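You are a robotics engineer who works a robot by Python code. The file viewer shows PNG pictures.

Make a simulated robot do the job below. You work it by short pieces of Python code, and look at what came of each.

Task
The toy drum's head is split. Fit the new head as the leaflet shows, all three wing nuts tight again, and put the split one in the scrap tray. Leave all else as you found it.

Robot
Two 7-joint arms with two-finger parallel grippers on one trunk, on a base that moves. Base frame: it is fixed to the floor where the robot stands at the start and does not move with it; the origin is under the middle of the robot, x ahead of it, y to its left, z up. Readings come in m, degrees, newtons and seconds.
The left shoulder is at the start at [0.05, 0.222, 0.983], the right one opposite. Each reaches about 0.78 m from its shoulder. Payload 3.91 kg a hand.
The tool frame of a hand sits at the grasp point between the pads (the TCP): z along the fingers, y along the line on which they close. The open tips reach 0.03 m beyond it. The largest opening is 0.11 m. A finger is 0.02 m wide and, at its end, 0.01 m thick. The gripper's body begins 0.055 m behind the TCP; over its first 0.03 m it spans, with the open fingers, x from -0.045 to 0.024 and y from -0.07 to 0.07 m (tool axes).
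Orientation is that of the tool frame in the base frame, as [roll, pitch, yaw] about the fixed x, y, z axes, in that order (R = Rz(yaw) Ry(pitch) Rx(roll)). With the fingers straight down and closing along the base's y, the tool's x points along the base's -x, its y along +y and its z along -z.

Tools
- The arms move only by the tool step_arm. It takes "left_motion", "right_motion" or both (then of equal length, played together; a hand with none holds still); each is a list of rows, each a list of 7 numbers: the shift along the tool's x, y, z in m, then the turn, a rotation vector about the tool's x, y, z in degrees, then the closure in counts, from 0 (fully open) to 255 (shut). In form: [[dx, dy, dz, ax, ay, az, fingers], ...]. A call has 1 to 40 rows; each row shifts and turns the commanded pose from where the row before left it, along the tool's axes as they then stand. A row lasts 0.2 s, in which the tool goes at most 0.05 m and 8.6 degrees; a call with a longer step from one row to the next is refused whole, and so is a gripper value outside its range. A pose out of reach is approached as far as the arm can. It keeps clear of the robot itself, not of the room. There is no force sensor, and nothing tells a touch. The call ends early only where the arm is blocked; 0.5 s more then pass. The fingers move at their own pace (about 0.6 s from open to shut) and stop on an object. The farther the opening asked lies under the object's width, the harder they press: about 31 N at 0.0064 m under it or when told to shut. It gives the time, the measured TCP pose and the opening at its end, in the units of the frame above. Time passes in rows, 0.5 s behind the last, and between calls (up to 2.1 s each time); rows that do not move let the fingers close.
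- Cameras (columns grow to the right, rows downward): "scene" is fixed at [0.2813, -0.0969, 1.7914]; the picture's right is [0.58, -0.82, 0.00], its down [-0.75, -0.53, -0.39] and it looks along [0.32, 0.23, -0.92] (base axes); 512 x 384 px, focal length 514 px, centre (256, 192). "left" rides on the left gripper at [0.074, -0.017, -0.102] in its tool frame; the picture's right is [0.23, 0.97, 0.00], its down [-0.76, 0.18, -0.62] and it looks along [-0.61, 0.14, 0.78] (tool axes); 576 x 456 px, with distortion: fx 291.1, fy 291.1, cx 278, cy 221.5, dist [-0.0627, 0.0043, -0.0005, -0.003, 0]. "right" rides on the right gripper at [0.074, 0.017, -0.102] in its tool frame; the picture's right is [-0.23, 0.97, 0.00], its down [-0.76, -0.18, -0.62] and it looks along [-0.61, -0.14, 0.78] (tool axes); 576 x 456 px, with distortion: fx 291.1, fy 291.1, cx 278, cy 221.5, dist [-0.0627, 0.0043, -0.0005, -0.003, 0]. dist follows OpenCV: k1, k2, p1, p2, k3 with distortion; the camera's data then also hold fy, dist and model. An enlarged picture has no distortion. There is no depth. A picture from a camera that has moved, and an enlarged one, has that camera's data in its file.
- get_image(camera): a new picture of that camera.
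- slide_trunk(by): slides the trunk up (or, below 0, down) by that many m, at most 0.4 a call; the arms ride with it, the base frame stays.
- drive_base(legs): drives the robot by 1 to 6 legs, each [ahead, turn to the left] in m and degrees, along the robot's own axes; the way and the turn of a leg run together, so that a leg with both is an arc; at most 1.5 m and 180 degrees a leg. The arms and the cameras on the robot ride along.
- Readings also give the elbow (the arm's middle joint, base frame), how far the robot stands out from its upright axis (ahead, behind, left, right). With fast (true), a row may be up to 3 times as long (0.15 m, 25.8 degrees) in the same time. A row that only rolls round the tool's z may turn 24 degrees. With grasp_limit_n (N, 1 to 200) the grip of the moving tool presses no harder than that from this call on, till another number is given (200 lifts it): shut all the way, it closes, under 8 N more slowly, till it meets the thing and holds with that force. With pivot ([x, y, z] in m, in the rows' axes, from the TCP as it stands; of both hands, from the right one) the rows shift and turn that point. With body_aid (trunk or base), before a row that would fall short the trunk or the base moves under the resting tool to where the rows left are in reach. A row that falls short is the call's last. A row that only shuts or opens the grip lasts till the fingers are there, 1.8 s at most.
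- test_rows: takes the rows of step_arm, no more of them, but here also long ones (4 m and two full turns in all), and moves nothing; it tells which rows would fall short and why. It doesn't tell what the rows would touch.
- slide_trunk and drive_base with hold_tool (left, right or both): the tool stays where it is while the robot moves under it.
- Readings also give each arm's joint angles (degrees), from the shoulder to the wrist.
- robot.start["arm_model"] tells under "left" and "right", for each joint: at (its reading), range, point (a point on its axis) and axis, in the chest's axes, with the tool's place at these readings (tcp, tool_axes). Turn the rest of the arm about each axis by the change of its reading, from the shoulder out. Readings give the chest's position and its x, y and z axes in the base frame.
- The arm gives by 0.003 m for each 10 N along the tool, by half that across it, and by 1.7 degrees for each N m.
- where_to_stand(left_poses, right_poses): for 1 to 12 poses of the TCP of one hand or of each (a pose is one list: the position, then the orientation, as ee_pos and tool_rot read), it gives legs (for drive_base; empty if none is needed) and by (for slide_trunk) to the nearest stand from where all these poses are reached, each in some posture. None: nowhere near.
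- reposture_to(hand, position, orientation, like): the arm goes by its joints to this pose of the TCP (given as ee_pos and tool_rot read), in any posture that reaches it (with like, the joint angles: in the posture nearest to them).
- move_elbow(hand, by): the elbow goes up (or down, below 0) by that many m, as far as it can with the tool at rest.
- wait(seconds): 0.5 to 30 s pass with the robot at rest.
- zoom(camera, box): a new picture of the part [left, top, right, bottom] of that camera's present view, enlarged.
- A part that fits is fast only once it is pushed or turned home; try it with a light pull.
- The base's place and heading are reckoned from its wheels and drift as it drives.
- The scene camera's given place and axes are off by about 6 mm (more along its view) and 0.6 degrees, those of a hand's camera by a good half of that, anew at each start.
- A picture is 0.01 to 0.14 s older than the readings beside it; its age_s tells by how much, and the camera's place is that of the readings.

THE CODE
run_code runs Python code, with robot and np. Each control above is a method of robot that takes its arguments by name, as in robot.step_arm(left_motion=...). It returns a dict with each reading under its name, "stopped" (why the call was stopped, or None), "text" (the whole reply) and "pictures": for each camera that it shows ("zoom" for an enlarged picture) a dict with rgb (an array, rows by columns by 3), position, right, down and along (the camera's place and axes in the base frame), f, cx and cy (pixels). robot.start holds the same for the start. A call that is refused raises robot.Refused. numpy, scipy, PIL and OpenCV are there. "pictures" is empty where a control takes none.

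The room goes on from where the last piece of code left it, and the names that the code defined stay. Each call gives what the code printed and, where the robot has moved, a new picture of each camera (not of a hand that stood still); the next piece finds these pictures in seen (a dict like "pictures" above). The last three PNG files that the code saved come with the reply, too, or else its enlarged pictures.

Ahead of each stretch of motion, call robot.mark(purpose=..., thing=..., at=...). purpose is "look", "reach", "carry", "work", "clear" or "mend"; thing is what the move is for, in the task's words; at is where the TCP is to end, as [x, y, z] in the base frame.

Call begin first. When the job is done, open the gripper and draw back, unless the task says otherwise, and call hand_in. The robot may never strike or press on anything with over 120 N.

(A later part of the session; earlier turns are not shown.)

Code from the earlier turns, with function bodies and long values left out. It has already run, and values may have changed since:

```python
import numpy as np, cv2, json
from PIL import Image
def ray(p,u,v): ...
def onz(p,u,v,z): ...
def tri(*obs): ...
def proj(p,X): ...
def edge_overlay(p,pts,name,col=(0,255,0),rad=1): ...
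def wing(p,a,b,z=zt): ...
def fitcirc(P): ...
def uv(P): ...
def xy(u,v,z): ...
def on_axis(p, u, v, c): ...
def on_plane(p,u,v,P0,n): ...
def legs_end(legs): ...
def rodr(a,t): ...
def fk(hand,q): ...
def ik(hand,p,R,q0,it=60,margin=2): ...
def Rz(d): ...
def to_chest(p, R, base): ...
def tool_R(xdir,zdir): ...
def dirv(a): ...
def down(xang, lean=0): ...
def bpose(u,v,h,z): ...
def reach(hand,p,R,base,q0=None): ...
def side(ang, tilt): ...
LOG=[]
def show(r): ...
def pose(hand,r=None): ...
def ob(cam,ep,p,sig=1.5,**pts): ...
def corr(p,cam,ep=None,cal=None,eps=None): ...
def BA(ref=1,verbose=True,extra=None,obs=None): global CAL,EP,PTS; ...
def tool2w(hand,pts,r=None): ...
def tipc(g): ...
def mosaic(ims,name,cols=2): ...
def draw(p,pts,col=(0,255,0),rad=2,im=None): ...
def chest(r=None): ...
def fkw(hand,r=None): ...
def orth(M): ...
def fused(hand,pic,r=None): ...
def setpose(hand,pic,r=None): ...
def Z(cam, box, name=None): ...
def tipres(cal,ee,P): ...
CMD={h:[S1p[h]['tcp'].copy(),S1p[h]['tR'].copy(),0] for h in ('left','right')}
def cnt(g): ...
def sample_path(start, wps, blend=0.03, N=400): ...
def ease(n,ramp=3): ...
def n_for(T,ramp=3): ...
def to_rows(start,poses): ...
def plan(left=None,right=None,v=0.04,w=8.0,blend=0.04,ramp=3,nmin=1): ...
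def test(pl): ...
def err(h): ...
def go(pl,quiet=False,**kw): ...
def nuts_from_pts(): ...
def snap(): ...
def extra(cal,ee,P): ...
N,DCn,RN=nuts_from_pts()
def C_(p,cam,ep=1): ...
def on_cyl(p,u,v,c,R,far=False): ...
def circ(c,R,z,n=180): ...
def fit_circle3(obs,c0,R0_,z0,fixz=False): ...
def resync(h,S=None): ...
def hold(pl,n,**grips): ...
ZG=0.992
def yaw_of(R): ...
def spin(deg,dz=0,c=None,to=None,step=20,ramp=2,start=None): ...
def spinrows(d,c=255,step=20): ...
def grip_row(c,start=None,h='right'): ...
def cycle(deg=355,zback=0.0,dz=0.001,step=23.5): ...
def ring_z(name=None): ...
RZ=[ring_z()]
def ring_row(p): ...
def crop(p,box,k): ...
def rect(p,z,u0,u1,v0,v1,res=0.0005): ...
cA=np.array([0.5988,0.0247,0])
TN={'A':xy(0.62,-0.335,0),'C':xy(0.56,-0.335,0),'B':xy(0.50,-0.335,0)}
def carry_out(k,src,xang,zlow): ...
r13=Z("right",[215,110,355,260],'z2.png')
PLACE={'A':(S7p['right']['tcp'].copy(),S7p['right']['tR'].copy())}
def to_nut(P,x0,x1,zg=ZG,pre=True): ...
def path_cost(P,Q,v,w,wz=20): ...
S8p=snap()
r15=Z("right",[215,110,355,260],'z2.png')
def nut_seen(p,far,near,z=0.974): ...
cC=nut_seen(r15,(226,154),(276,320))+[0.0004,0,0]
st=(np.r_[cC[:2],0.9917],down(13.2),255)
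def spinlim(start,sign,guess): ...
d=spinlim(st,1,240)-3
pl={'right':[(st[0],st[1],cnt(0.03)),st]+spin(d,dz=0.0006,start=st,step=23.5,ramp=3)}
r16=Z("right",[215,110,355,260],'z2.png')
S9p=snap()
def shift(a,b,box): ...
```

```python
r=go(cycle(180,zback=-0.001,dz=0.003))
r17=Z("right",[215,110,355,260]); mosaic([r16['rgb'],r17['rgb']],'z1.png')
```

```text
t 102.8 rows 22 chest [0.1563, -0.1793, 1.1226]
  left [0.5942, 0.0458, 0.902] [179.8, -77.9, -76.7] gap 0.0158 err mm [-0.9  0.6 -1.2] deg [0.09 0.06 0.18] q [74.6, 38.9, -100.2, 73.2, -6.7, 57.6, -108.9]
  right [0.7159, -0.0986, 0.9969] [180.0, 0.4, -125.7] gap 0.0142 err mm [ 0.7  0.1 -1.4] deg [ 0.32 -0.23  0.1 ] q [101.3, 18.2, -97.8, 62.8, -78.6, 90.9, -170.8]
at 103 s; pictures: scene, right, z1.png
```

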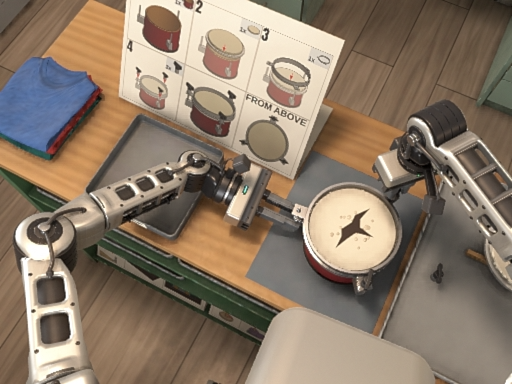

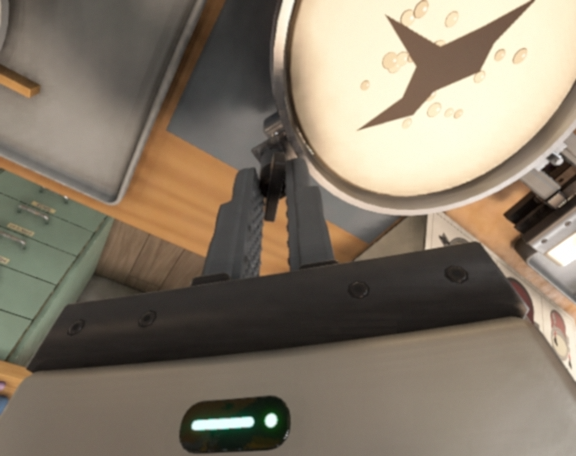

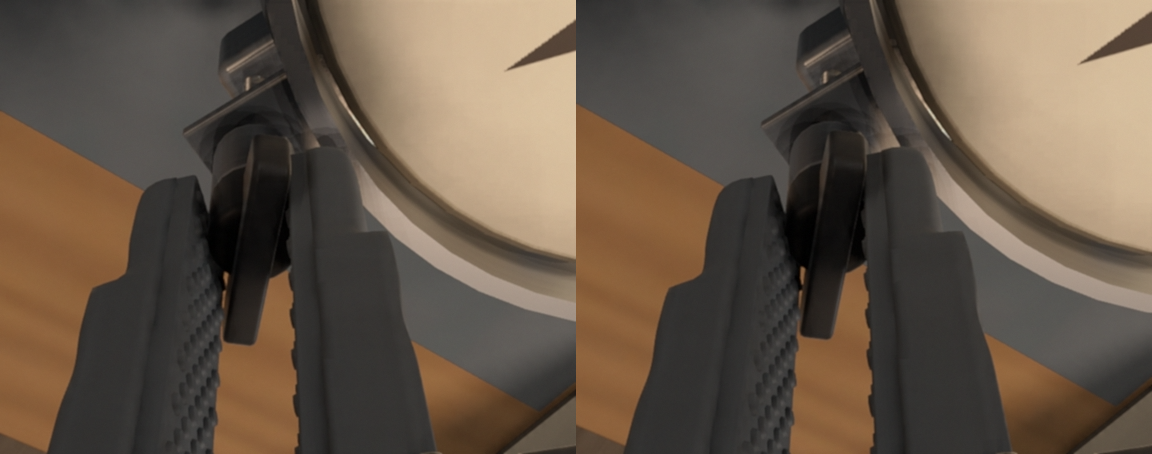

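```python
S10p=snap()
for box in [(145,0,220,60),(400,20,445,110),(160,120,230,200),(50,0,140,45),(380,170,440,240)]: print(box,shift(S9p['left'],S10p['left'],box))
for box in [(330,215,380,260),(285,195,310,230),(350,270,375,295)]: print(box,shift(S9p['scene'],S10p['scene'],box))
for box in [(360,10,540,140),(0,60,50,110),(80,150,160,220)]: print(box,shift(S9p['right'],S10p['right'],box))
print(S10p['right']['tcp'],fkw('right')[0])
P=np.array([[0.6704,-0.0761,0.9455],xy(0.69,-0.375,0.86),xy(0.86,-0.295,0.87)])
a=C_(S9p['right'],'right'); print(proj(a,P-[0,0,0.001])-proj(a,P))
```

```text
(145, 0, 220, 60) (array([0.09, 0.08], dtype=float32), 0.998)
(400, 20, 445, 110) (array([-0.1 ,  0.04], dtype=float32), 0.998)
(160, 120, 230, 200) (array([-0.01,  0.02], dtype=float32), 1.0)
(50, 0, 140, 45) (array([-0.59,  0.15], dtype=float32), 0.994)
(380, 170, 440, 240) (array([-0.42, -2.69], dtype=float32), 0.817)
(330, 215, 380, 260) (array([0.06, 0.02], dtype=float32), 1.0)
(285, 195, 310, 230) (array([ 0.07, -0.07], dtype=float32), 0.993)
(350, 270, 375, 295) (array([-0.2 , -0.11], dtype=float32), 0.985)
(360, 10, 540, 140) (array([-2.5 , -1.24], dtype=float32), 0.994)
(0, 60, 50, 110) (array([ 4.2 , -0.78], dtype=float32), 0.984)
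(80, 150, 160, 220) (array([ 2.63, -1.9 ], dtype=float32), 0.993)
[ 0.7156 -0.0989  0.9964] [ 0.7166 -0.0983  0.9963]
[[-0.4403 -0.7305]
 [ 0.9651  0.077 ]
 [ 0.4667 -0.6168]]
at 103 s; pictures: none, as the robot has not moved
```

```python
p,R,c=CMD['right']
r=go({'right':[(p+[0,0,0.004],R,255)]})
S11p=snap()
for box in [(330,215,380,260),(350,270,375,295)]: print(box,shift(S10p['scene'],S11p['scene'],box))
for box in [(145,0,220,60),(50,0,140,45)]: print(box,shift(S10p['left'],S11p['left'],box))
r18=Z("right",[215,110,355,260]); mosaic([r17['rgb'],r18['rgb']],'z1.png'); print(S11p['right']['tcp'])
```

```text
t 103.3 rows 1 chest [0.1563, -0.1794, 1.1226]
  left [0.5942, 0.0458, 0.902] [179.8, -77.9, -76.7] gap 0.0158 err mm [-0.9  0.6 -1.2] deg [0.09 0.06 0.18] q [74.6, 38.9, -100.2, 73.2, -6.7, 57.6, -108.9]
  right [0.7165, -0.0995, 1.0] [180.0, 0.4, -125.7] gap 0.0142 err mm [ 1.3 -0.8 -2.3] deg [ 0.32 -0.23  0.1 ] q [101.6, 18.1, -97.6, 62.6, -78.5, 91.3, -170.9]
(330, 215, 380, 260) (array([ 0.  , -0.01], dtype=float32), 1.0)
(350, 270, 375, 295) (array([-0.02,  0.01], dtype=float32), 1.0)
(145, 0, 220, 60) (array([ 0.02, -0.01], dtype=float32), 0.999)
(50, 0, 140, 45) (array([-0.02,  0.  ], dtype=float32), 1.0)
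[ 0.7158 -0.0999  0.9998]
at 103 s; pictures: scene, right, z1.png
```

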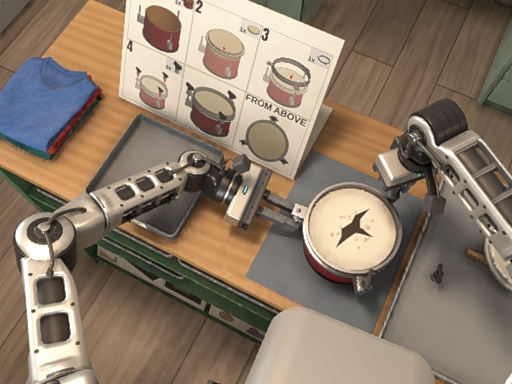

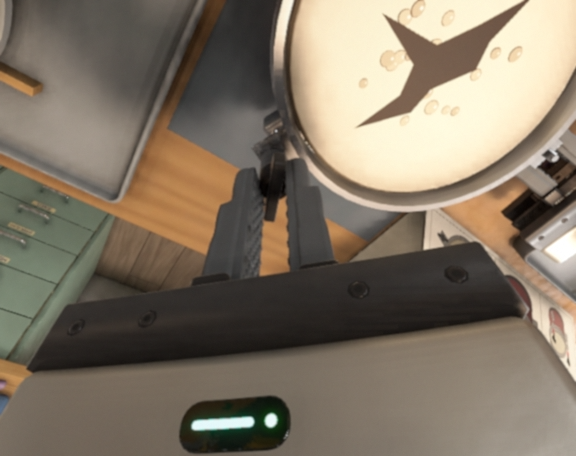

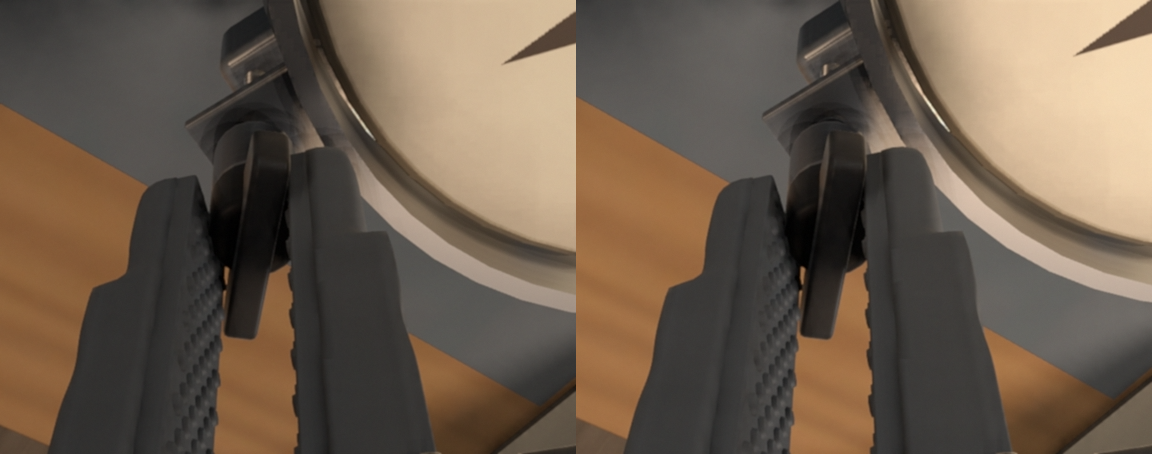

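```python
resync('right',S11p)
def carry_out(k,xang,zlow,zc=1.03,mid=True):
    p,R,c=CMD['right']; T=TN[k]; Rt=down(xang); p0=np.r_[p[:2],0]
    return plan(right=[(p0+[0,0,zc],R,255),(T+0.3*(p0-T)+[0,0,zc-0.005],Rt,255),(T+[0,0,0.97],Rt,255),(T+[0,0,zlow],Rt,255)],v=0.03,ramp=4,blend=0.03)
robot.mark(purpose="carry",thing="far wing nut to the parts tray",at=(TN['C']+[0,0,0.906]).round(3).tolist())
pl=carry_out('C',228,0.9052,zc=1.04); print(len(pl['right']),test(pl))
r=go(pl)
S12p=snap(); PLACE['C']=(S12p['right']['tcp'].copy(),S12p['right']['tR'].copy()); r19=Z("right",[215,110,355,260],'z1.png')
```

```text
15 every row is in reach
t 106.6 rows 15 chest [0.1563, -0.1794, 1.1219]
  left [0.5942, 0.0458, 0.9019] [179.8, -77.9, -76.6] gap 0.0158 err mm [-0.9  0.6 -1.3] deg [0.09 0.06 0.28] q [74.6, 38.9, -100.2, 73.3, -6.7, 57.5, -108.9]
  right [0.6018, -0.2512, 0.9058] [-179.9, -0.3, -131.9] gap 0.0142 err mm [-0.7 -0.5  0.6] deg [-0.29  0.13  0.1 ] q [98.1, 53.9, -104.9, 114.8, -89.0, 80.7, -148.4]
at 107 s; pictures: scene, right, z1.png
```

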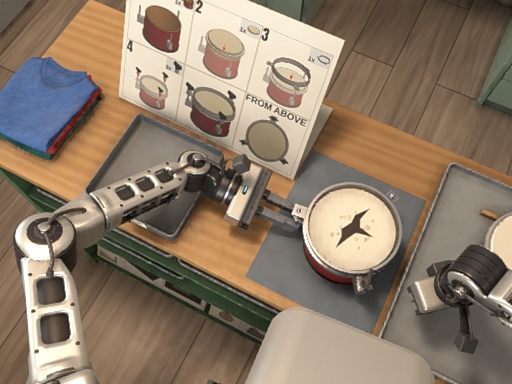

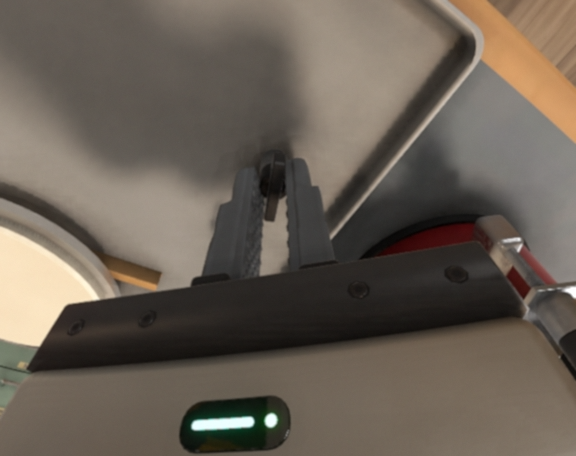

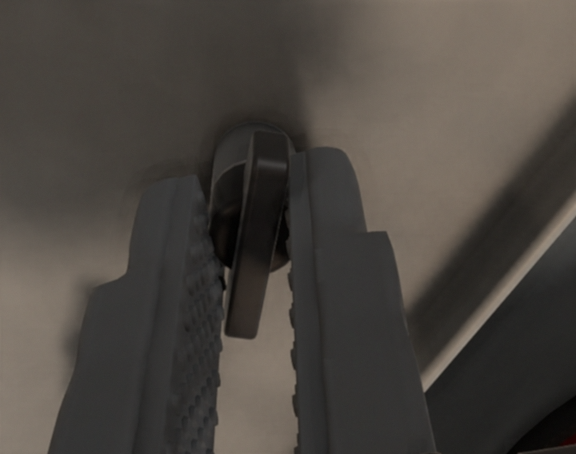

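```python
def release(c1=0.024,c2=0.038,dz=0.0005):
    p,R,c=CMD['right']; p=p+[0,0,dz]
    return [(p,R,cnt(c1)),(p+[0,0,0.004],R,cnt(c2))]
robot.mark(purpose="clear",thing="far wing nut, standing in the parts tray",at=(CMD['right'][0]+[0,0,0.004]).round(3).tolist())
r=go({'right':release()},quiet=True)
NBp=N['B']+[0,0.0005,0]
p,R,c=CMD['right']; p0=np.r_[p[:2],0]; P=np.r_[NBp[:2],0]; o=cnt(0.038)
pl=plan(right=[(p+[0,0,0.04],R,o),(p0+0.15*(P-p0)+[0,0,1.025],down(215),o),(P+0.1*(p0-P)+[0,0,1.035],down(196),o),(P+[0,0,1.02],down(193.2),o),(P+[0,0,ZG],down(193.2),o)],v=0.03,ramp=4,blend=0.03); print(len(pl['right']),test(pl))
robot.mark(purpose="reach",thing="near wing nut",at=[*NBp[:2].round(3),ZG])
r=go(pl)
S13p=snap(); r20=Z("right",[215,110,355,260],'z2.png')
```

```text
13 every row is in reach
t 110.8 rows 13 chest [0.1555, -0.1793, 1.1195]
  left [0.5941, 0.0458, 0.902] [179.8, -77.9, -76.7] gap 0.0158 err mm [-1.   0.6 -1.2] deg [0.09 0.06 0.18] q [74.8, 39.0, -100.3, 73.5, -6.7, 57.4, -108.7]
  right [0.5495, -0.1362, 0.9924] [-179.9, -0.3, -166.9] gap 0.0381 err mm [-0.6  1.5  0.4] deg [-0.17  0.27 -0.1 ] q [109.4, 32.2, -100.5, 110.4, -74.4, 84.5, -97.8]
at 111 s; pictures: scene, right, z2.png
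```

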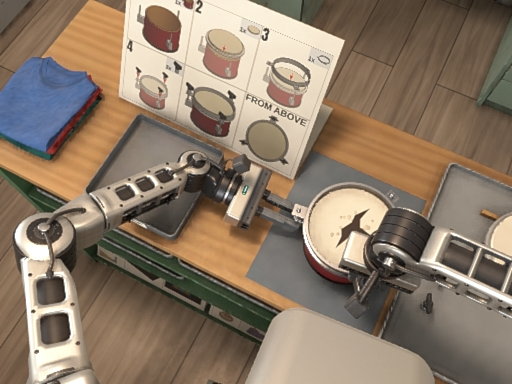

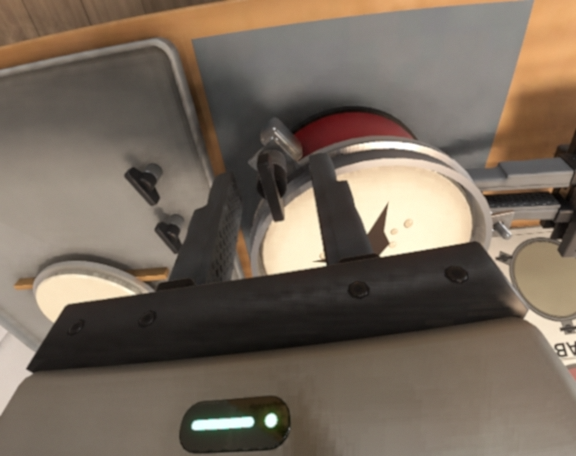

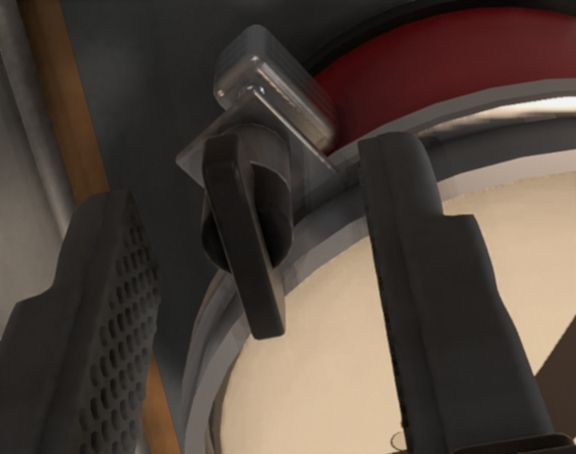

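```python
cB=nut_seen(r20,(220,174),(268,336))+[-0.0003,0,0]
resync('right',S13p)
st=(np.r_[cB[:2],0.9917],down(193.2),255)
d=spinlim(st,1,88)-3; print('stroke',d)
pl={'right':[(st[0],st[1],cnt(0.03)),st]+spin(d,dz=0.0002,start=st,step=20,ramp=2)}
robot.mark(purpose="work",thing="near wing nut: unscrew",at=st[0].round(3).tolist())
r=go(pl)
back=spinlim(st,-1,358)-3; print('back',back)
for k in range(4):
    r=go(cycle(back,zback=0 if k==0 else -0.0005,dz=0.0015 if k<3 else 0.004),quiet=True)
    print(k,'err',err('right')[0].round(1),err('right')[1].round(1),'gap',r['right_finger_gap'],r['stopped'],r['right_joint angles'][6],'left',err('left')[0].round(1))
    if r['stopped']: break
S14p=snap(); r21=Z("right",[215,110,355,260],'z2.png'); print(S14p['right']['tcp'])
for box in [(145,0,220,60),(400,20,445,110),(50,0,140,45)]: print(box,shift(S13p['left'],S14p['left'],box))
```

```text
wing [ 0.5514 -0.1384  0.974 ] 0.0327 -166.8 tcp [ 0.5497 -0.1369  0.9924] off mm [ 1.6502 -1.4844]
stroke 77
t 113.2 rows 8 chest [0.1548, -0.1803, 1.117]
  left [0.5937, 0.0456, 0.902] [179.9, -77.8, -76.6] gap 0.0158 err mm [-1.4  0.4 -1.2] deg [0.19 0.07 0.38] q [75.2, 39.3, -100.3, 74.0, -6.8, 57.1, -108.3]
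  right [0.5512, -0.1383, 0.9913] [179.9, 0.0, -89.5] gap 0.014 err mm [ 0.1  0.1 -0.6] deg [-0.   0.1  0.3] q [94.0, 32.9, -82.1, 110.5, -83.3, 98.1, -172.8]
back 355
0 err [-0.1 -0.2 -0.2] [-0.1  0.2  0.3] gap 0.0141 None -172.8 left [-1.2  0.6 -1. ]
1 err [ 0.7 -0.6 -0.3] [ 0.  -0.2  0.1] gap 0.0141 None -172.6 left [-1.4  0.8 -1.2]
2 err [ 0.1 -1.1  0.1] [-0.   0.1  0.1] gap 0.0142 None -172.7 left [-2.1  0.3 -1.3]
3 err [-0.3 -0.3  1.5] [ 0.  -0.2  0.2] gap 0.014 None -172.6 left [-2.1  0.2 -1.4]
[ 0.5518 -0.1393  1.0008]
(145, 0, 220, 60) (array([-0.68, -0.  ], dtype=float32), 0.998)
(400, 20, 445, 110) (array([-0.4 , -0.47], dtype=float32), 0.973)
(50, 0, 140, 45) (array([-0.32, -0.03], dtype=float32), 0.985)
at 149 s; pictures: scene, right, z2.png
```

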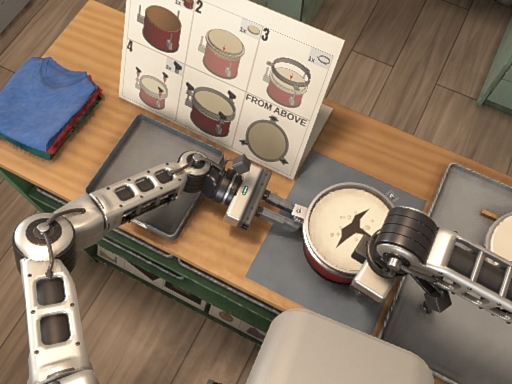

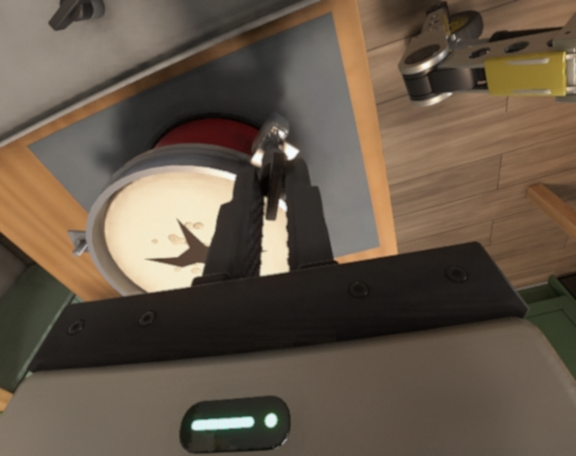

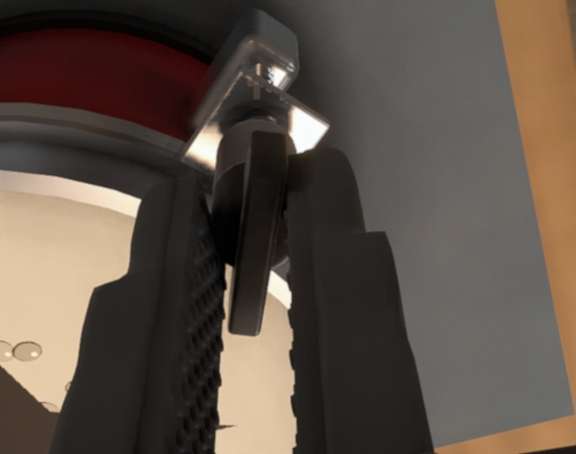

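```python
resync('right',S14p)
robot.mark(purpose="carry",thing="near wing nut to the parts tray",at=(TN['B']+[0,0,0.906]).round(3).tolist())
pl=carry_out('B',240,0.9058,zc=1.04); print(len(pl['right']),test(pl))
r=go(pl)
S15p=snap(); PLACE['B']=(S15p['right']['tcp'].copy(),S15p['right']['tR'].copy()); r22=Z("right",[215,110,355,260],'z1.png')
s1=Z("scene",[285,170,415,300],'z2.png'); l8=Z("left",[130,0,450,200],'z3.png')
```

```text
14 every row is in reach
t 151.8 rows 14 chest [0.1556, -0.1797, 1.1191]
  left [0.593, 0.0454, 0.9018] [179.7, -77.9, -76.6] gap 0.0158 err mm [-2.1  0.2 -1.4] deg [0.08 0.08 0.19] q [75.0, 39.3, -100.3, 73.9, -6.7, 57.2, -108.5]
  right [0.5423, -0.258, 0.9058] [-180.0, 0.1, -119.9] gap 0.014 err mm [-0.8  1.3  0. ] deg [ 0.09 -0.05  0.1 ] q [80.4, 58.7, -83.9, 128.8, -95.3, 91.4, -151.0]
at 152 s; pictures: scene, right, z1.png, z2.png, z3.png
```

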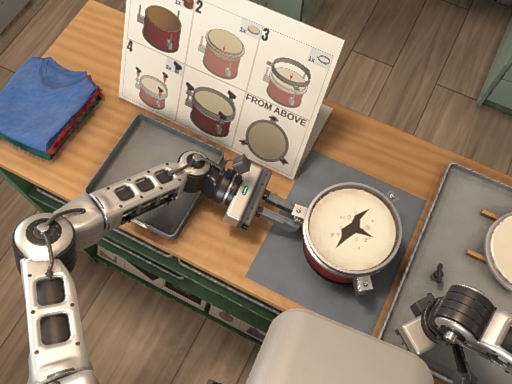

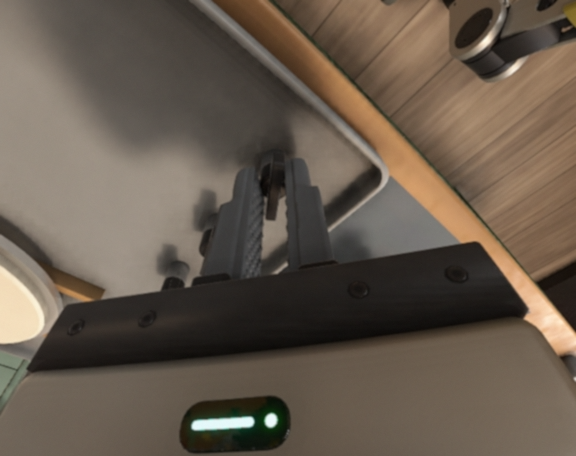

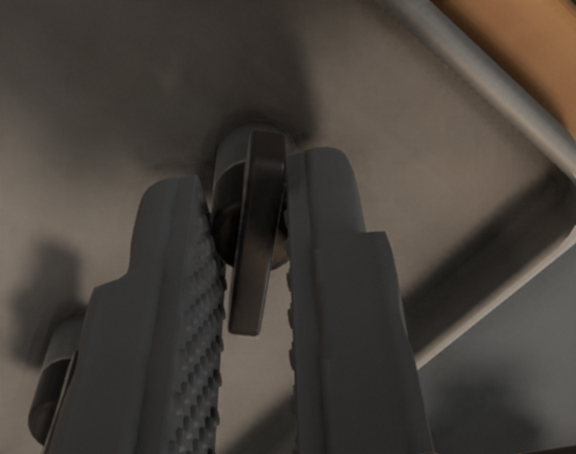

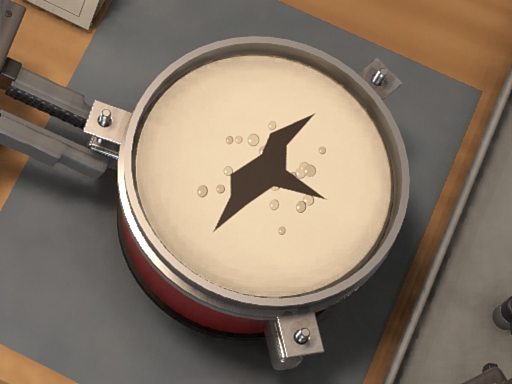

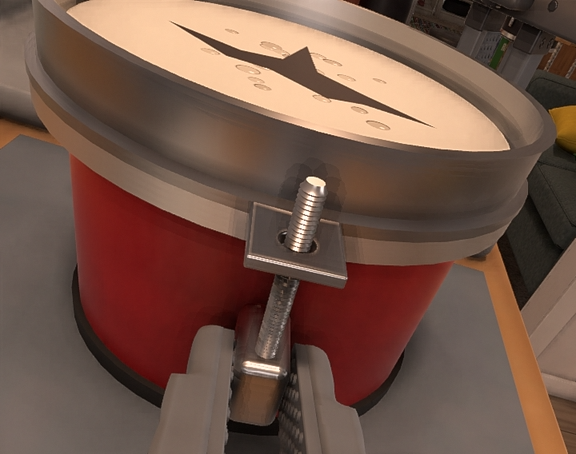

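```python
s1c=C_(s1,'scene'); l8c=C_(l8,'left')
studs={k:onz(s1c,*q,0.9525) for k,q in dict(A=(104,114),B=(304,334),C=(381,74)).items()}; print(studs,fitcirc(list(studs.values())))
print(cA,cB,cC,fitcirc([cA,cB,cC]))
def edge_fit(p,c,R,z,a0,a1,n=60,w=6,sign=0):
    a=np.radians(np.linspace(a0,a1,n)); P=np.c_[c[0]+R*np.cos(a),c[1]+R*np.sin(a),np.full(n,z)]
    P2=np.c_[c[0]+(R+0.001)*np.cos(a),c[1]+(R+0.001)*np.sin(a),np.full(n,z)]
    return proj(p,P),proj(p,P2)
dc=fitcirc(list(studs.values()))[0]
big=crop(s1c,(90,20,430,350),3)
im=draw(big,circ(dc,0.0785,0.954,120),(255,0,0),1); im=draw(big,circ(dc,0.0825,0.954,120),(0,255,0),1,im)
Image.fromarray(im).save('z1.png')
big=crop(l8c,(0,0,576,330),2)
im=draw(big,circ(dc,0.0785,0.954,120),(255,0,0),2); im=draw(big,circ(dc,0.0825,0.954,120),(0,255,0),2,im); im=draw(big,circ(dc,0.084,0.929,120),(0,0,255),2,im); im=draw(big,circ(dc,0.084,0.936,120),(0,255,255),2,im)
Image.fromarray(im).save('z2.png')
```

```text
{'A': array([0.597 , 0.0246, 0.9525]), 'B': array([ 0.5491, -0.1389,  0.9525]), 'C': array([ 0.7127, -0.0985,  0.9525])} (array([ 0.619 , -0.0706]), np.float64(0.0977223513844367), np.float64(1.3322676295501878e-15))
[0.5988 0.0247 0.    ] [ 0.5511 -0.1384  0.974 ] [ 0.7152 -0.0987  0.974 ] (array([ 0.6215, -0.0705]), np.float64(0.0978463648663384), np.float64(1.304512053934559e-15))
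at 152 s; pictures: z1.png, z2.png
```

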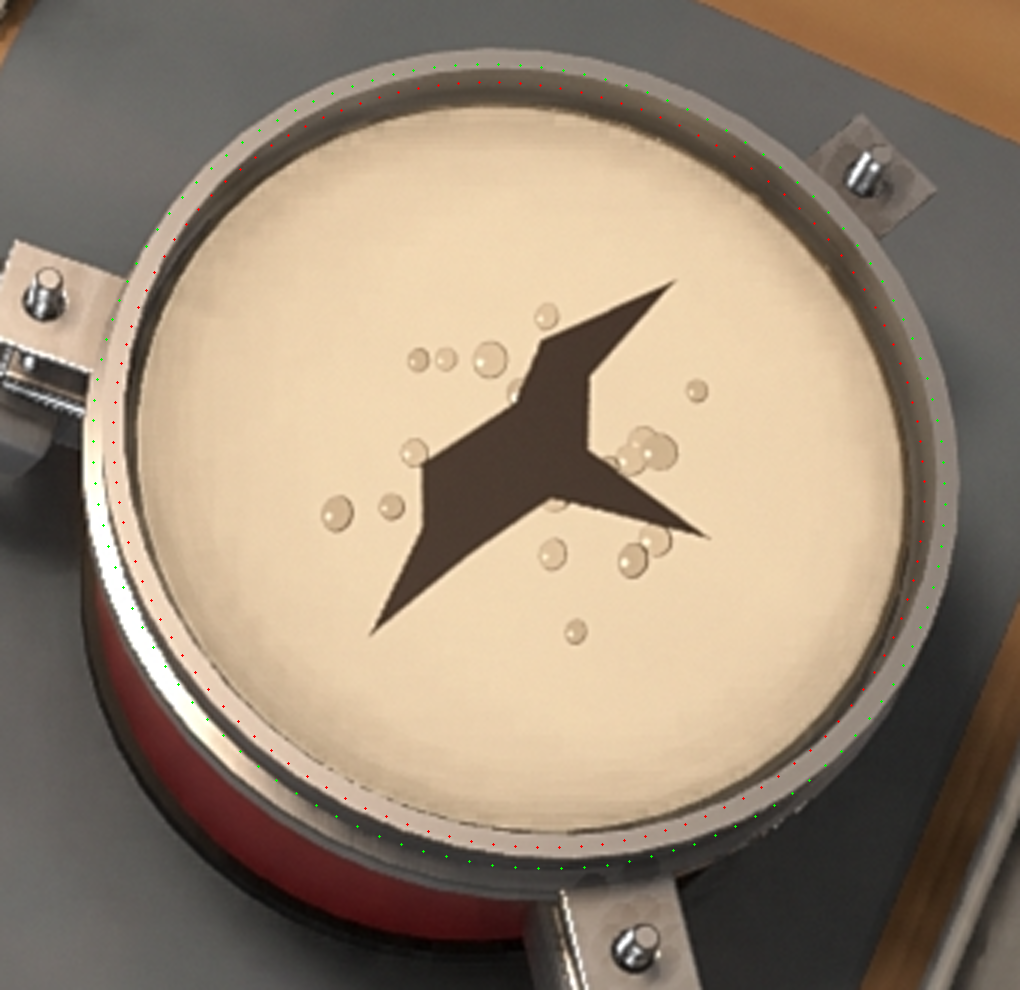

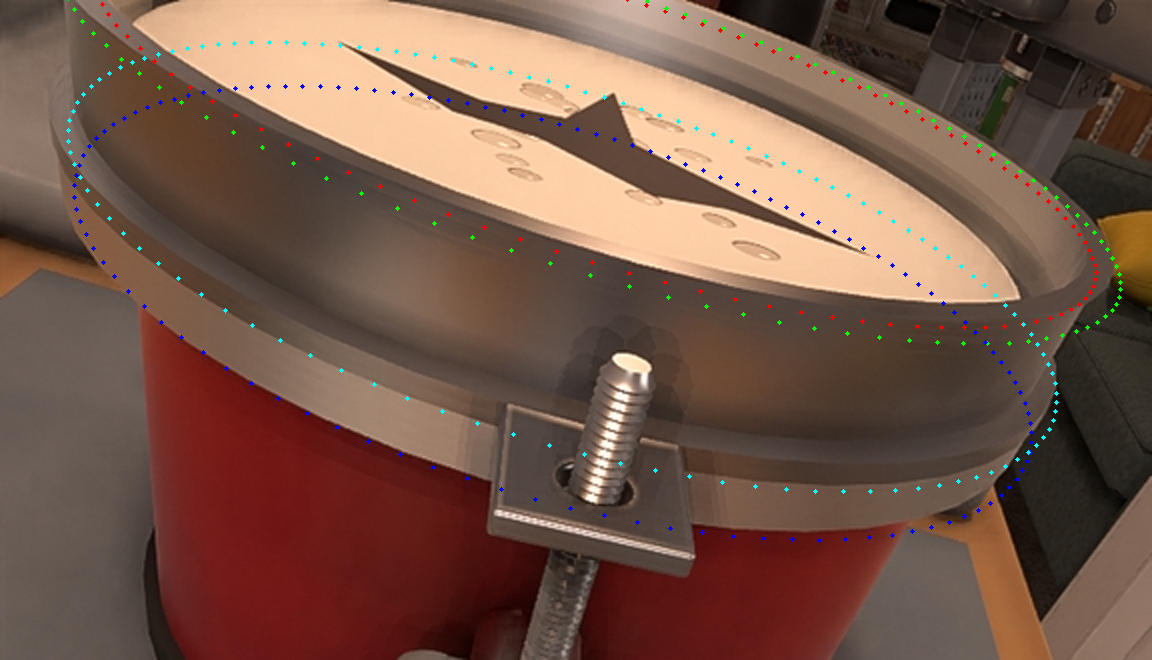

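```python
bs=crop(s1c,(90,20,430,350),3); bl=crop(l8c,(0,0,576,330),2)
print('outer',fit_circle3([(bs,[(500,48),(300,101),(160,232),(958,480),(898,270),(750,116),(600,857),(400,825),(200,690)]),(bl,[(150,66),(400,197),(600,272),(900,320),(1050,312),(1113,270)])],dc,0.082,0.957))
print('inner',fit_circle3([(bs,[(500,70),(128,400),(935,480),(550,832),(300,746),(740,137)]),(bl,[(400,176),(900,297),(1088,270)])],dc,0.078,0.957))
dc=np.array([0.6203,-0.0703])
print('rim',[on_cyl(bl,*q,dc,0.084)[2].round(4) for q in [(800,489),(800,530),(300,352),(300,402)]], 'flange',[on_cyl(bl,*q,dc,0.085)[2].round(4) for q in [(800,468),(300,322)]])
print('shell',on_axis(bl,148,400,dc),on_axis(bl,880,580,dc),'rim sil',on_axis(bl,68,215,dc),on_axis(bl,1030,435,dc))
print('K',tri((bs,370,636),(bl,874,257)),tri((bs,676,279),(bl,338,42)),tri((bs,712,539),(bl,614,93)))
```

```text
outer (array([ 0.6222, -0.0715,  0.083 ,  0.9551]), array([ 0.4, -0.4, -0.5, -0.5, -0. ,  1.2,  0. , -0.6,  0.5, -2. , -0.1,
        2.5, -0.4, -1. ,  0.9]))
inner (array([ 0.6221, -0.0712,  0.0785,  0.9558]), array([-0.3, -0.5, -0.2, -0.2, -0.4,  0.3,  0.7, -0.7,  1.3]))
rim [np.float64(0.9359), np.float64(0.9301), np.float64(0.9362), np.float64(0.9303)] flange [np.float64(0.9391), np.float64(0.94)]
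shell (np.float64(0.8973624111523332), np.float64(0.0744735790977696)) (np.float64(0.9008098072517676), np.float64(0.07391677413365658)) rim sil (np.float64(0.9267373336341597), np.float64(0.0839453305856146)) (np.float64(0.9345727786478344), np.float64(0.08315242504701983))
K (array([ 0.5732, -0.0659,  0.9456]), [0.0004, 0.0004]) (array([ 0.6712, -0.0781,  0.9459]), [0.0004, 0.0004]) (array([ 0.6279, -0.1107,  0.9456]), [0.0003, 0.0003])
at 152 s; pictures: none, as the robot has not moved
```

```python
dc=np.array([0.6212,-0.0708,0]); aH=-41.0
gH=dc+dirv(aH)*0.0799+[0,0,0.978]; RH=down(aH+90)
robot.mark(purpose="clear",thing="near wing nut, standing in the parts tray",at=(CMD['right'][0]+[0,0,0.004]).round(3).tolist())
resync('right',S15p)
r=go({'right':release()},quiet=True)
p,R,c=CMD['right']; p0=np.r_[p[:2],0]; P=np.r_[gH[:2],0]; o=cnt(0.038); o2=cnt(0.022)
pl=plan(right=[(p+[0,0,0.035],R,o),(p0+0.1*(P-p0)+[0,0,1.01],down(185),o),(p0+0.6*(P-p0)+[0,0,1.04],down(110),o2),(P+[0,0,1.015],RH,o2),(gH,RH,o2)],w=8.4,ramp=3); print(len(pl['right']),test(pl))
robot.mark(purpose="reach",thing="hoop",at=gH.round(3).tolist())
r=go(pl)
S16p=snap(); r23=Z("right",[195,60,375,260],'z2.png')
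```

```text
27 every row is in reach
t 158.8 rows 27 chest [0.1556, -0.1789, 1.1193]
  left [0.593, 0.0454, 0.9018] [179.8, -77.9, -76.5] gap 0.0158 err mm [-2.1  0.2 -1.4] deg [0.09 0.06 0.38] q [74.9, 39.2, -100.3, 73.8, -6.7, 57.2, -108.6]
  right [0.6832, -0.1227, 0.9759] [-179.7, 0.2, 48.5] gap 0.0217 err mm [ 1.7  0.5 -2.1] deg [ 0.05  0.36 -0.5 ] q [95.6, 26.1, -89.7, 77.9, -85.3, 93.8, 22.8]
at 159 s; pictures: scene, right, z2.png
```

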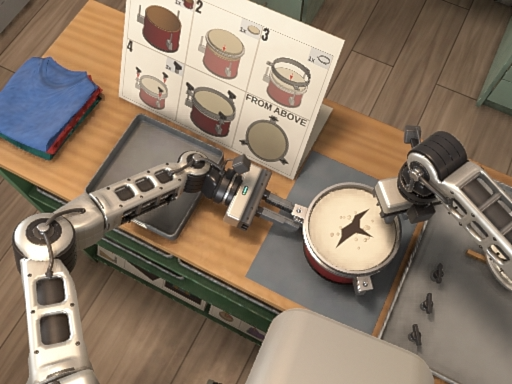

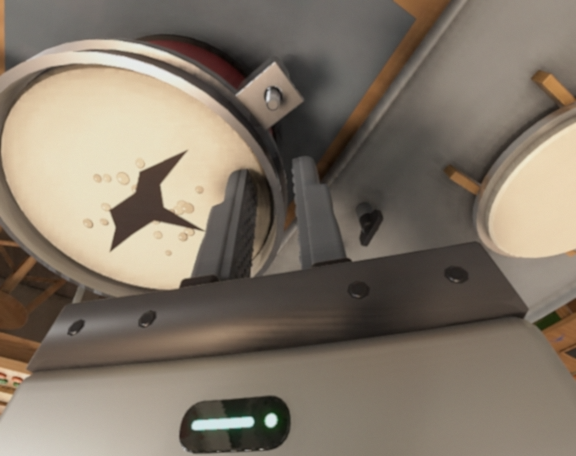

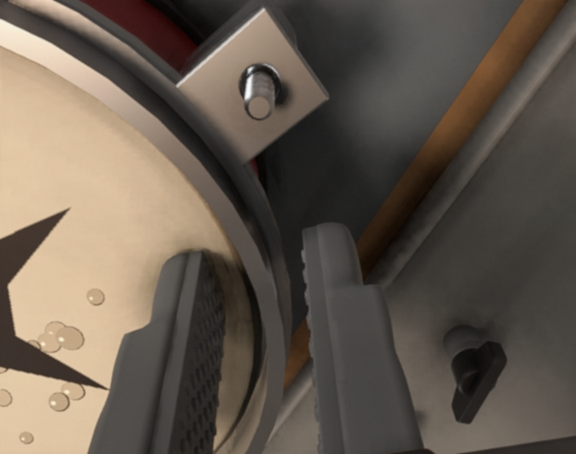

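```python
r23c=C_(r23,'right')
im=draw(r23c,circ(dc,0.078,0.956,240),(255,0,0),1); im=draw(r23c,circ(dc,0.0825,0.956,240),(0,255,0),1,im); Image.fromarray(im).save('z1.png')
for q in [(271,350),(287,350),(230,240),(247,238)]: P=onz(r23c,*q,0.956); print(q,np.linalg.norm(P[:2]-dc[:2]))
print('stud C',onz(r23c,259,106,0.9525),'hole',onz(r23c,261,82,0.9393), S16p['right']['tcp'])
```

```text
(271, 350) 0.07985919539785205
(287, 350) 0.08365769507822315
(230, 240) 0.07909051442740961
(247, 238) 0.0825136390866117
stud C [ 0.7157 -0.0984  0.9525] hole [ 0.7164 -0.0981  0.9393] [ 0.6828 -0.1224  0.9763]
at 159 s; pictures: z1.png
```

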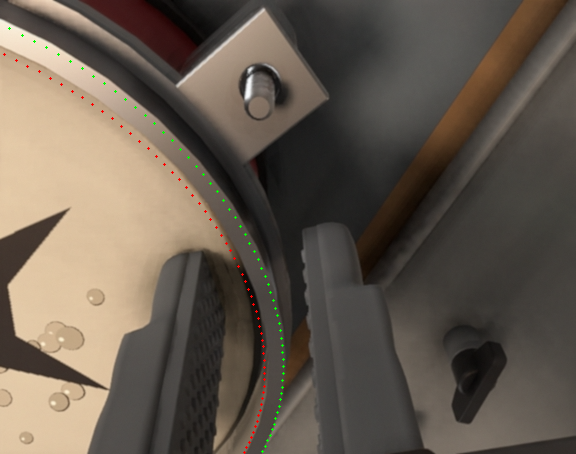

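```python
resync('right',S16p)
gH=np.array([0.6833,-0.1227,0.9772]); RH=down(50)
robot.mark(purpose="reach",thing="hoop",at=gH.round(3).tolist())
r=go({'right':[(gH,RH,cnt(0.012)),(gH,RH,255),(gH,RH,255)]})
S17p=snap(); HG=dict(right=Z("right",[195,40,375,220]),left=Z("left",[240,30,370,160]),scene=Z("scene",[285,170,415,300]),S=S17p)
robot.mark(purpose="carry",thing="hoop: lift it off the studs",at=(gH+[0,0,0.01]).round(3).tolist())
r=go(plan(right=[(gH+[0,0,0.01],RH,255)],v=0.005,ramp=1))
S18p=snap(); HG2=dict(right=Z("right",[195,40,375,220]),left=Z("left",[240,30,370,160]),scene=Z("scene",[285,170,415,300]),S=S18p)
mosaic([HG['right']['rgb'],HG2['right']['rgb'],HG['left']['rgb'],HG2['left']['rgb']],'z1.png')
```

```text
t 159.5 rows 3 chest [0.1555, -0.1787, 1.1192]
  left [0.5928, 0.0454, 0.9018] [179.8, -77.8, -76.5] gap 0.0158 err mm [-2.3  0.2 -1.4] deg [0.19 0.09 0.38] q [74.9, 39.2, -100.3, 73.9, -6.7, 57.1, -108.6]
  right [0.6831, -0.1227, 0.9763] [180.0, -0.3, 49.3] gap 0.0016 err mm [-0.2  0.  -0.9] deg [ 0.23 -0.19 -0.7 ] q [95.7, 26.3, -89.8, 78.5, -85.8, 93.5, 22.5]
t 160.5 rows 3 chest [0.1555, -0.1787, 1.1193]
  left [0.5926, 0.045, 0.9019] [179.3, -77.9, -75.8] gap 0.0158 err mm [-2.5 -0.2 -1.3] deg [0.06 0.17 0.59] q [74.9, 39.3, -100.3, 74.2, -6.7, 56.9, -108.5]
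  right [0.6819, -0.1214, 0.9858] [179.5, -0.1, 49.3] gap 0.0016 err mm [-1.4  1.3 -1.4] deg [-0.25 -0.45 -0.7 ] q [96.5, 26.0, -89.5, 78.2, -85.4, 94.4, 22.5]
at 160 s; pictures: scene, right, z1.png
```

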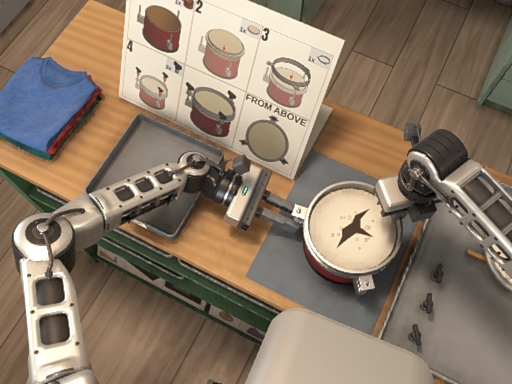

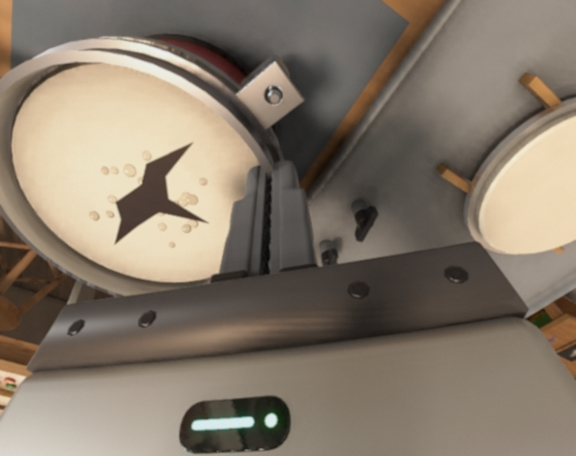

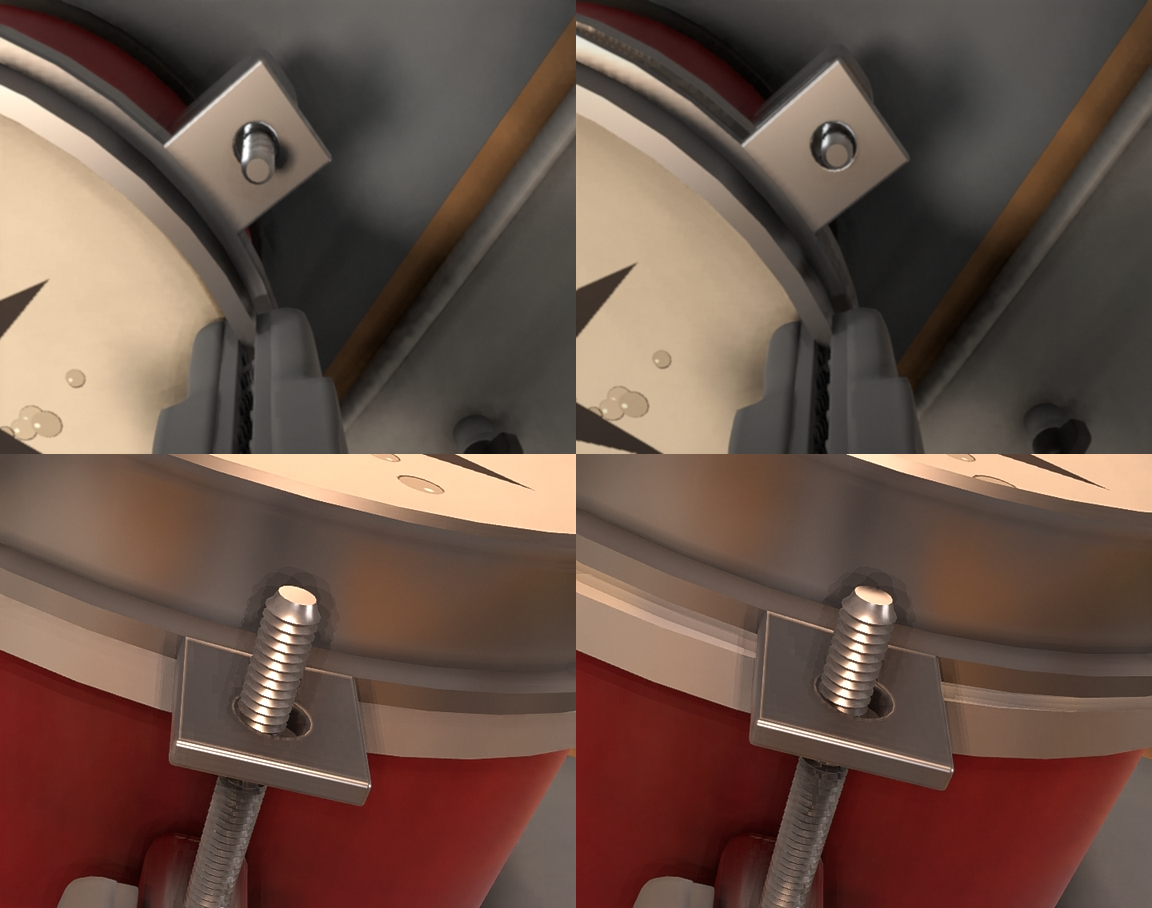

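```python
RH=down(48.8)
pl={'right':[(gH+[-0.0003,0.0003,0.0105],RH,255),(gH+[-0.0003,0.0003,0.013],RH,255),(gH+[-0.0003,0.0003,0.016],RH,255)]}
r=go(pl)
S19p=snap(); HG3=dict(right=Z("right",[195,40,375,220]),left=Z("left",[240,30,370,160]),scene=Z("scene",[285,170,415,300]),S=S19p)
mosaic([HG3['right']['rgb'],HG3['left']['rgb']],'z1.png'); Image.fromarray(HG3['scene']['rgb']).save('z2.png')
```

```text
t 161.5 rows 3 chest [0.1556, -0.1788, 1.1193]
  left [0.5928, 0.0452, 0.9018] [179.7, -77.9, -76.4] gap 0.0158 err mm [-2.3  0.  -1.4] deg [0.08 0.08 0.39] q [74.9, 39.3, -100.2, 74.0, -6.7, 57.1, -108.6]
  right [0.6831, -0.1221, 0.9922] [179.8, -0.3, 48.6] gap 0.0015 err mm [ 0.1  0.3 -1. ] deg [ 0.09 -0.35 -0.2 ] q [97.2, 26.0, -89.1, 77.9, -84.9, 95.2, 23.0]
at 161 s; pictures: scene, right, z1.png, z2.png
```

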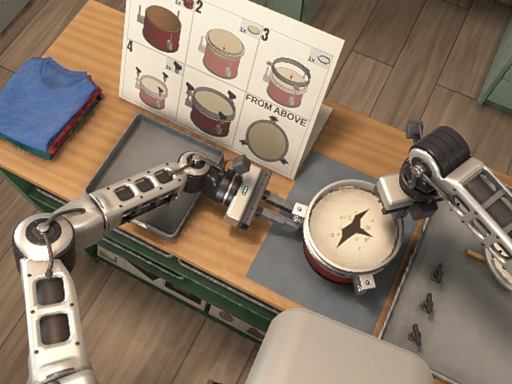

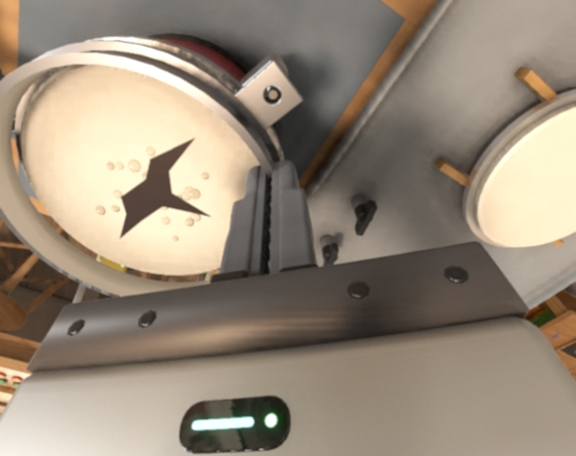

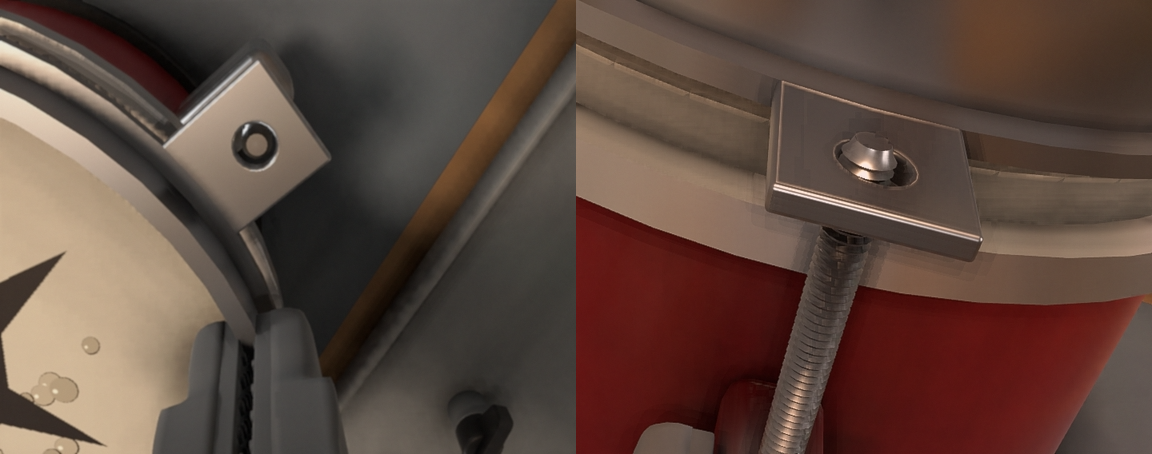

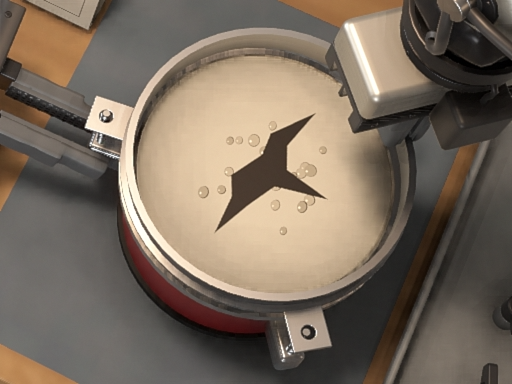

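```python
p,R,c=CMD['right']
offH=np.r_[(gH-np.array([0.6222,-0.0713,0]))[:2],0]
T=xy(0.572,-0.562,0)+offH
p0=np.r_[p[:2],0]
pl=plan(right=[(p0+[0,0,1.035],R,255),(p0+0.5*(T-p0)+[0,0,1.03],R,255),(T+[0,0,0.96],R,255),(T+[0,0,0.912],R,255)],v=0.03,ramp=5,blend=0.03); print(len(pl['right']),test(pl),T)
robot.mark(purpose="carry",thing="hoop to the parts tray",at=(T+[0,0,0.895]).round(3).tolist())
r=go(pl)
S20p=snap(); r24=Z("right",[195,40,375,220],'z1.png')
```

```text
22 every row is in reach [ 0.7082 -0.5249  0.    ]
t 166.1 rows 22 chest [0.1547, -0.1809, 1.1194]
  left [0.5931, 0.0455, 0.9017] [179.5, -77.8, -76.5] gap 0.0158 err mm [-2.   0.3 -1.5] deg [0.17 0.15 0.09] q [75.0, 39.3, -100.2, 73.9, -6.7, 57.3, -108.5]
  right [0.7106, -0.5251, 0.913] [179.6, -0.1, 49.0] gap 0.0015 err mm [ 2.4 -0.2  1. ] deg [-0.19 -0.37  0.2 ] q [88.6, 80.4, -91.3, 84.9, -90.2, 87.1, -25.0]
at 166 s; pictures: scene, right, z1.png
```

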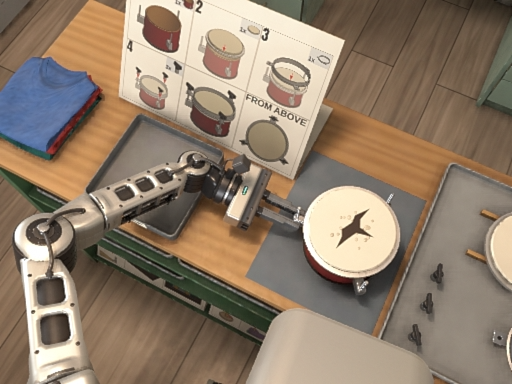

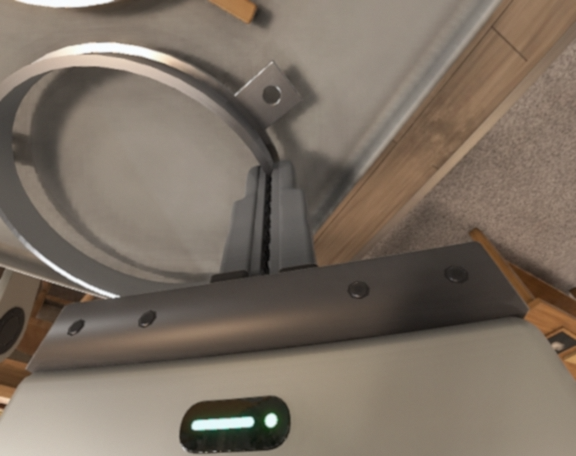

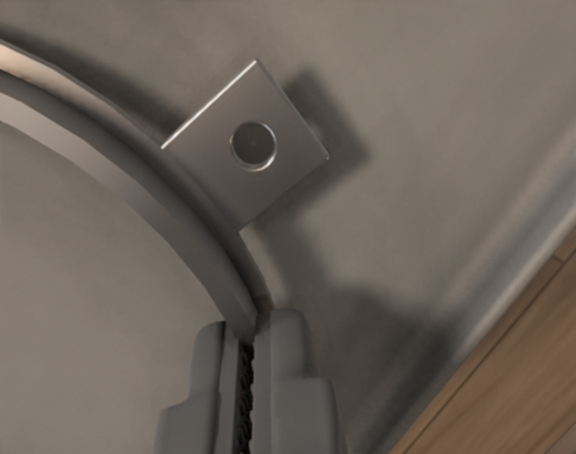

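```python
resync('right',S20p); p,R,c=CMD['right']
r=go(plan(right=[(np.r_[T[:2],0.8945],down(48.8),255)],v=0.008,ramp=2))
S21p=snap(); PLACE['H']=(S21p['right']['tcp'].copy(),S21p['right']['tR'].copy()); r25=Z("right",[195,40,375,220],'z1.png')
s2=Z("scene",[285,170,415,300],'z2.png'); l9=Z("left",[130,0,450,200],'z3.png')
```

```text
t 167.6 rows 5 chest [0.1545, -0.1809, 1.1194]
  left [0.5931, 0.0455, 0.9017] [179.5, -77.8, -76.5] gap 0.0158 err mm [-2.   0.3 -1.5] deg [0.17 0.15 0.09] q [75.0, 39.3, -100.2, 73.9, -6.7, 57.3, -108.5]
  right [0.7067, -0.5253, 0.8954] [-179.8, -0.1, 48.7] gap 0.0015 err mm [-1.5 -0.4  0.9] deg [ 0.21  0.08 -0.1 ] q [86.5, 80.6, -92.1, 85.2, -90.0, 84.3, -24.8]
at 168 s; pictures: scene, right, z1.png, z2.png, z3.png
```

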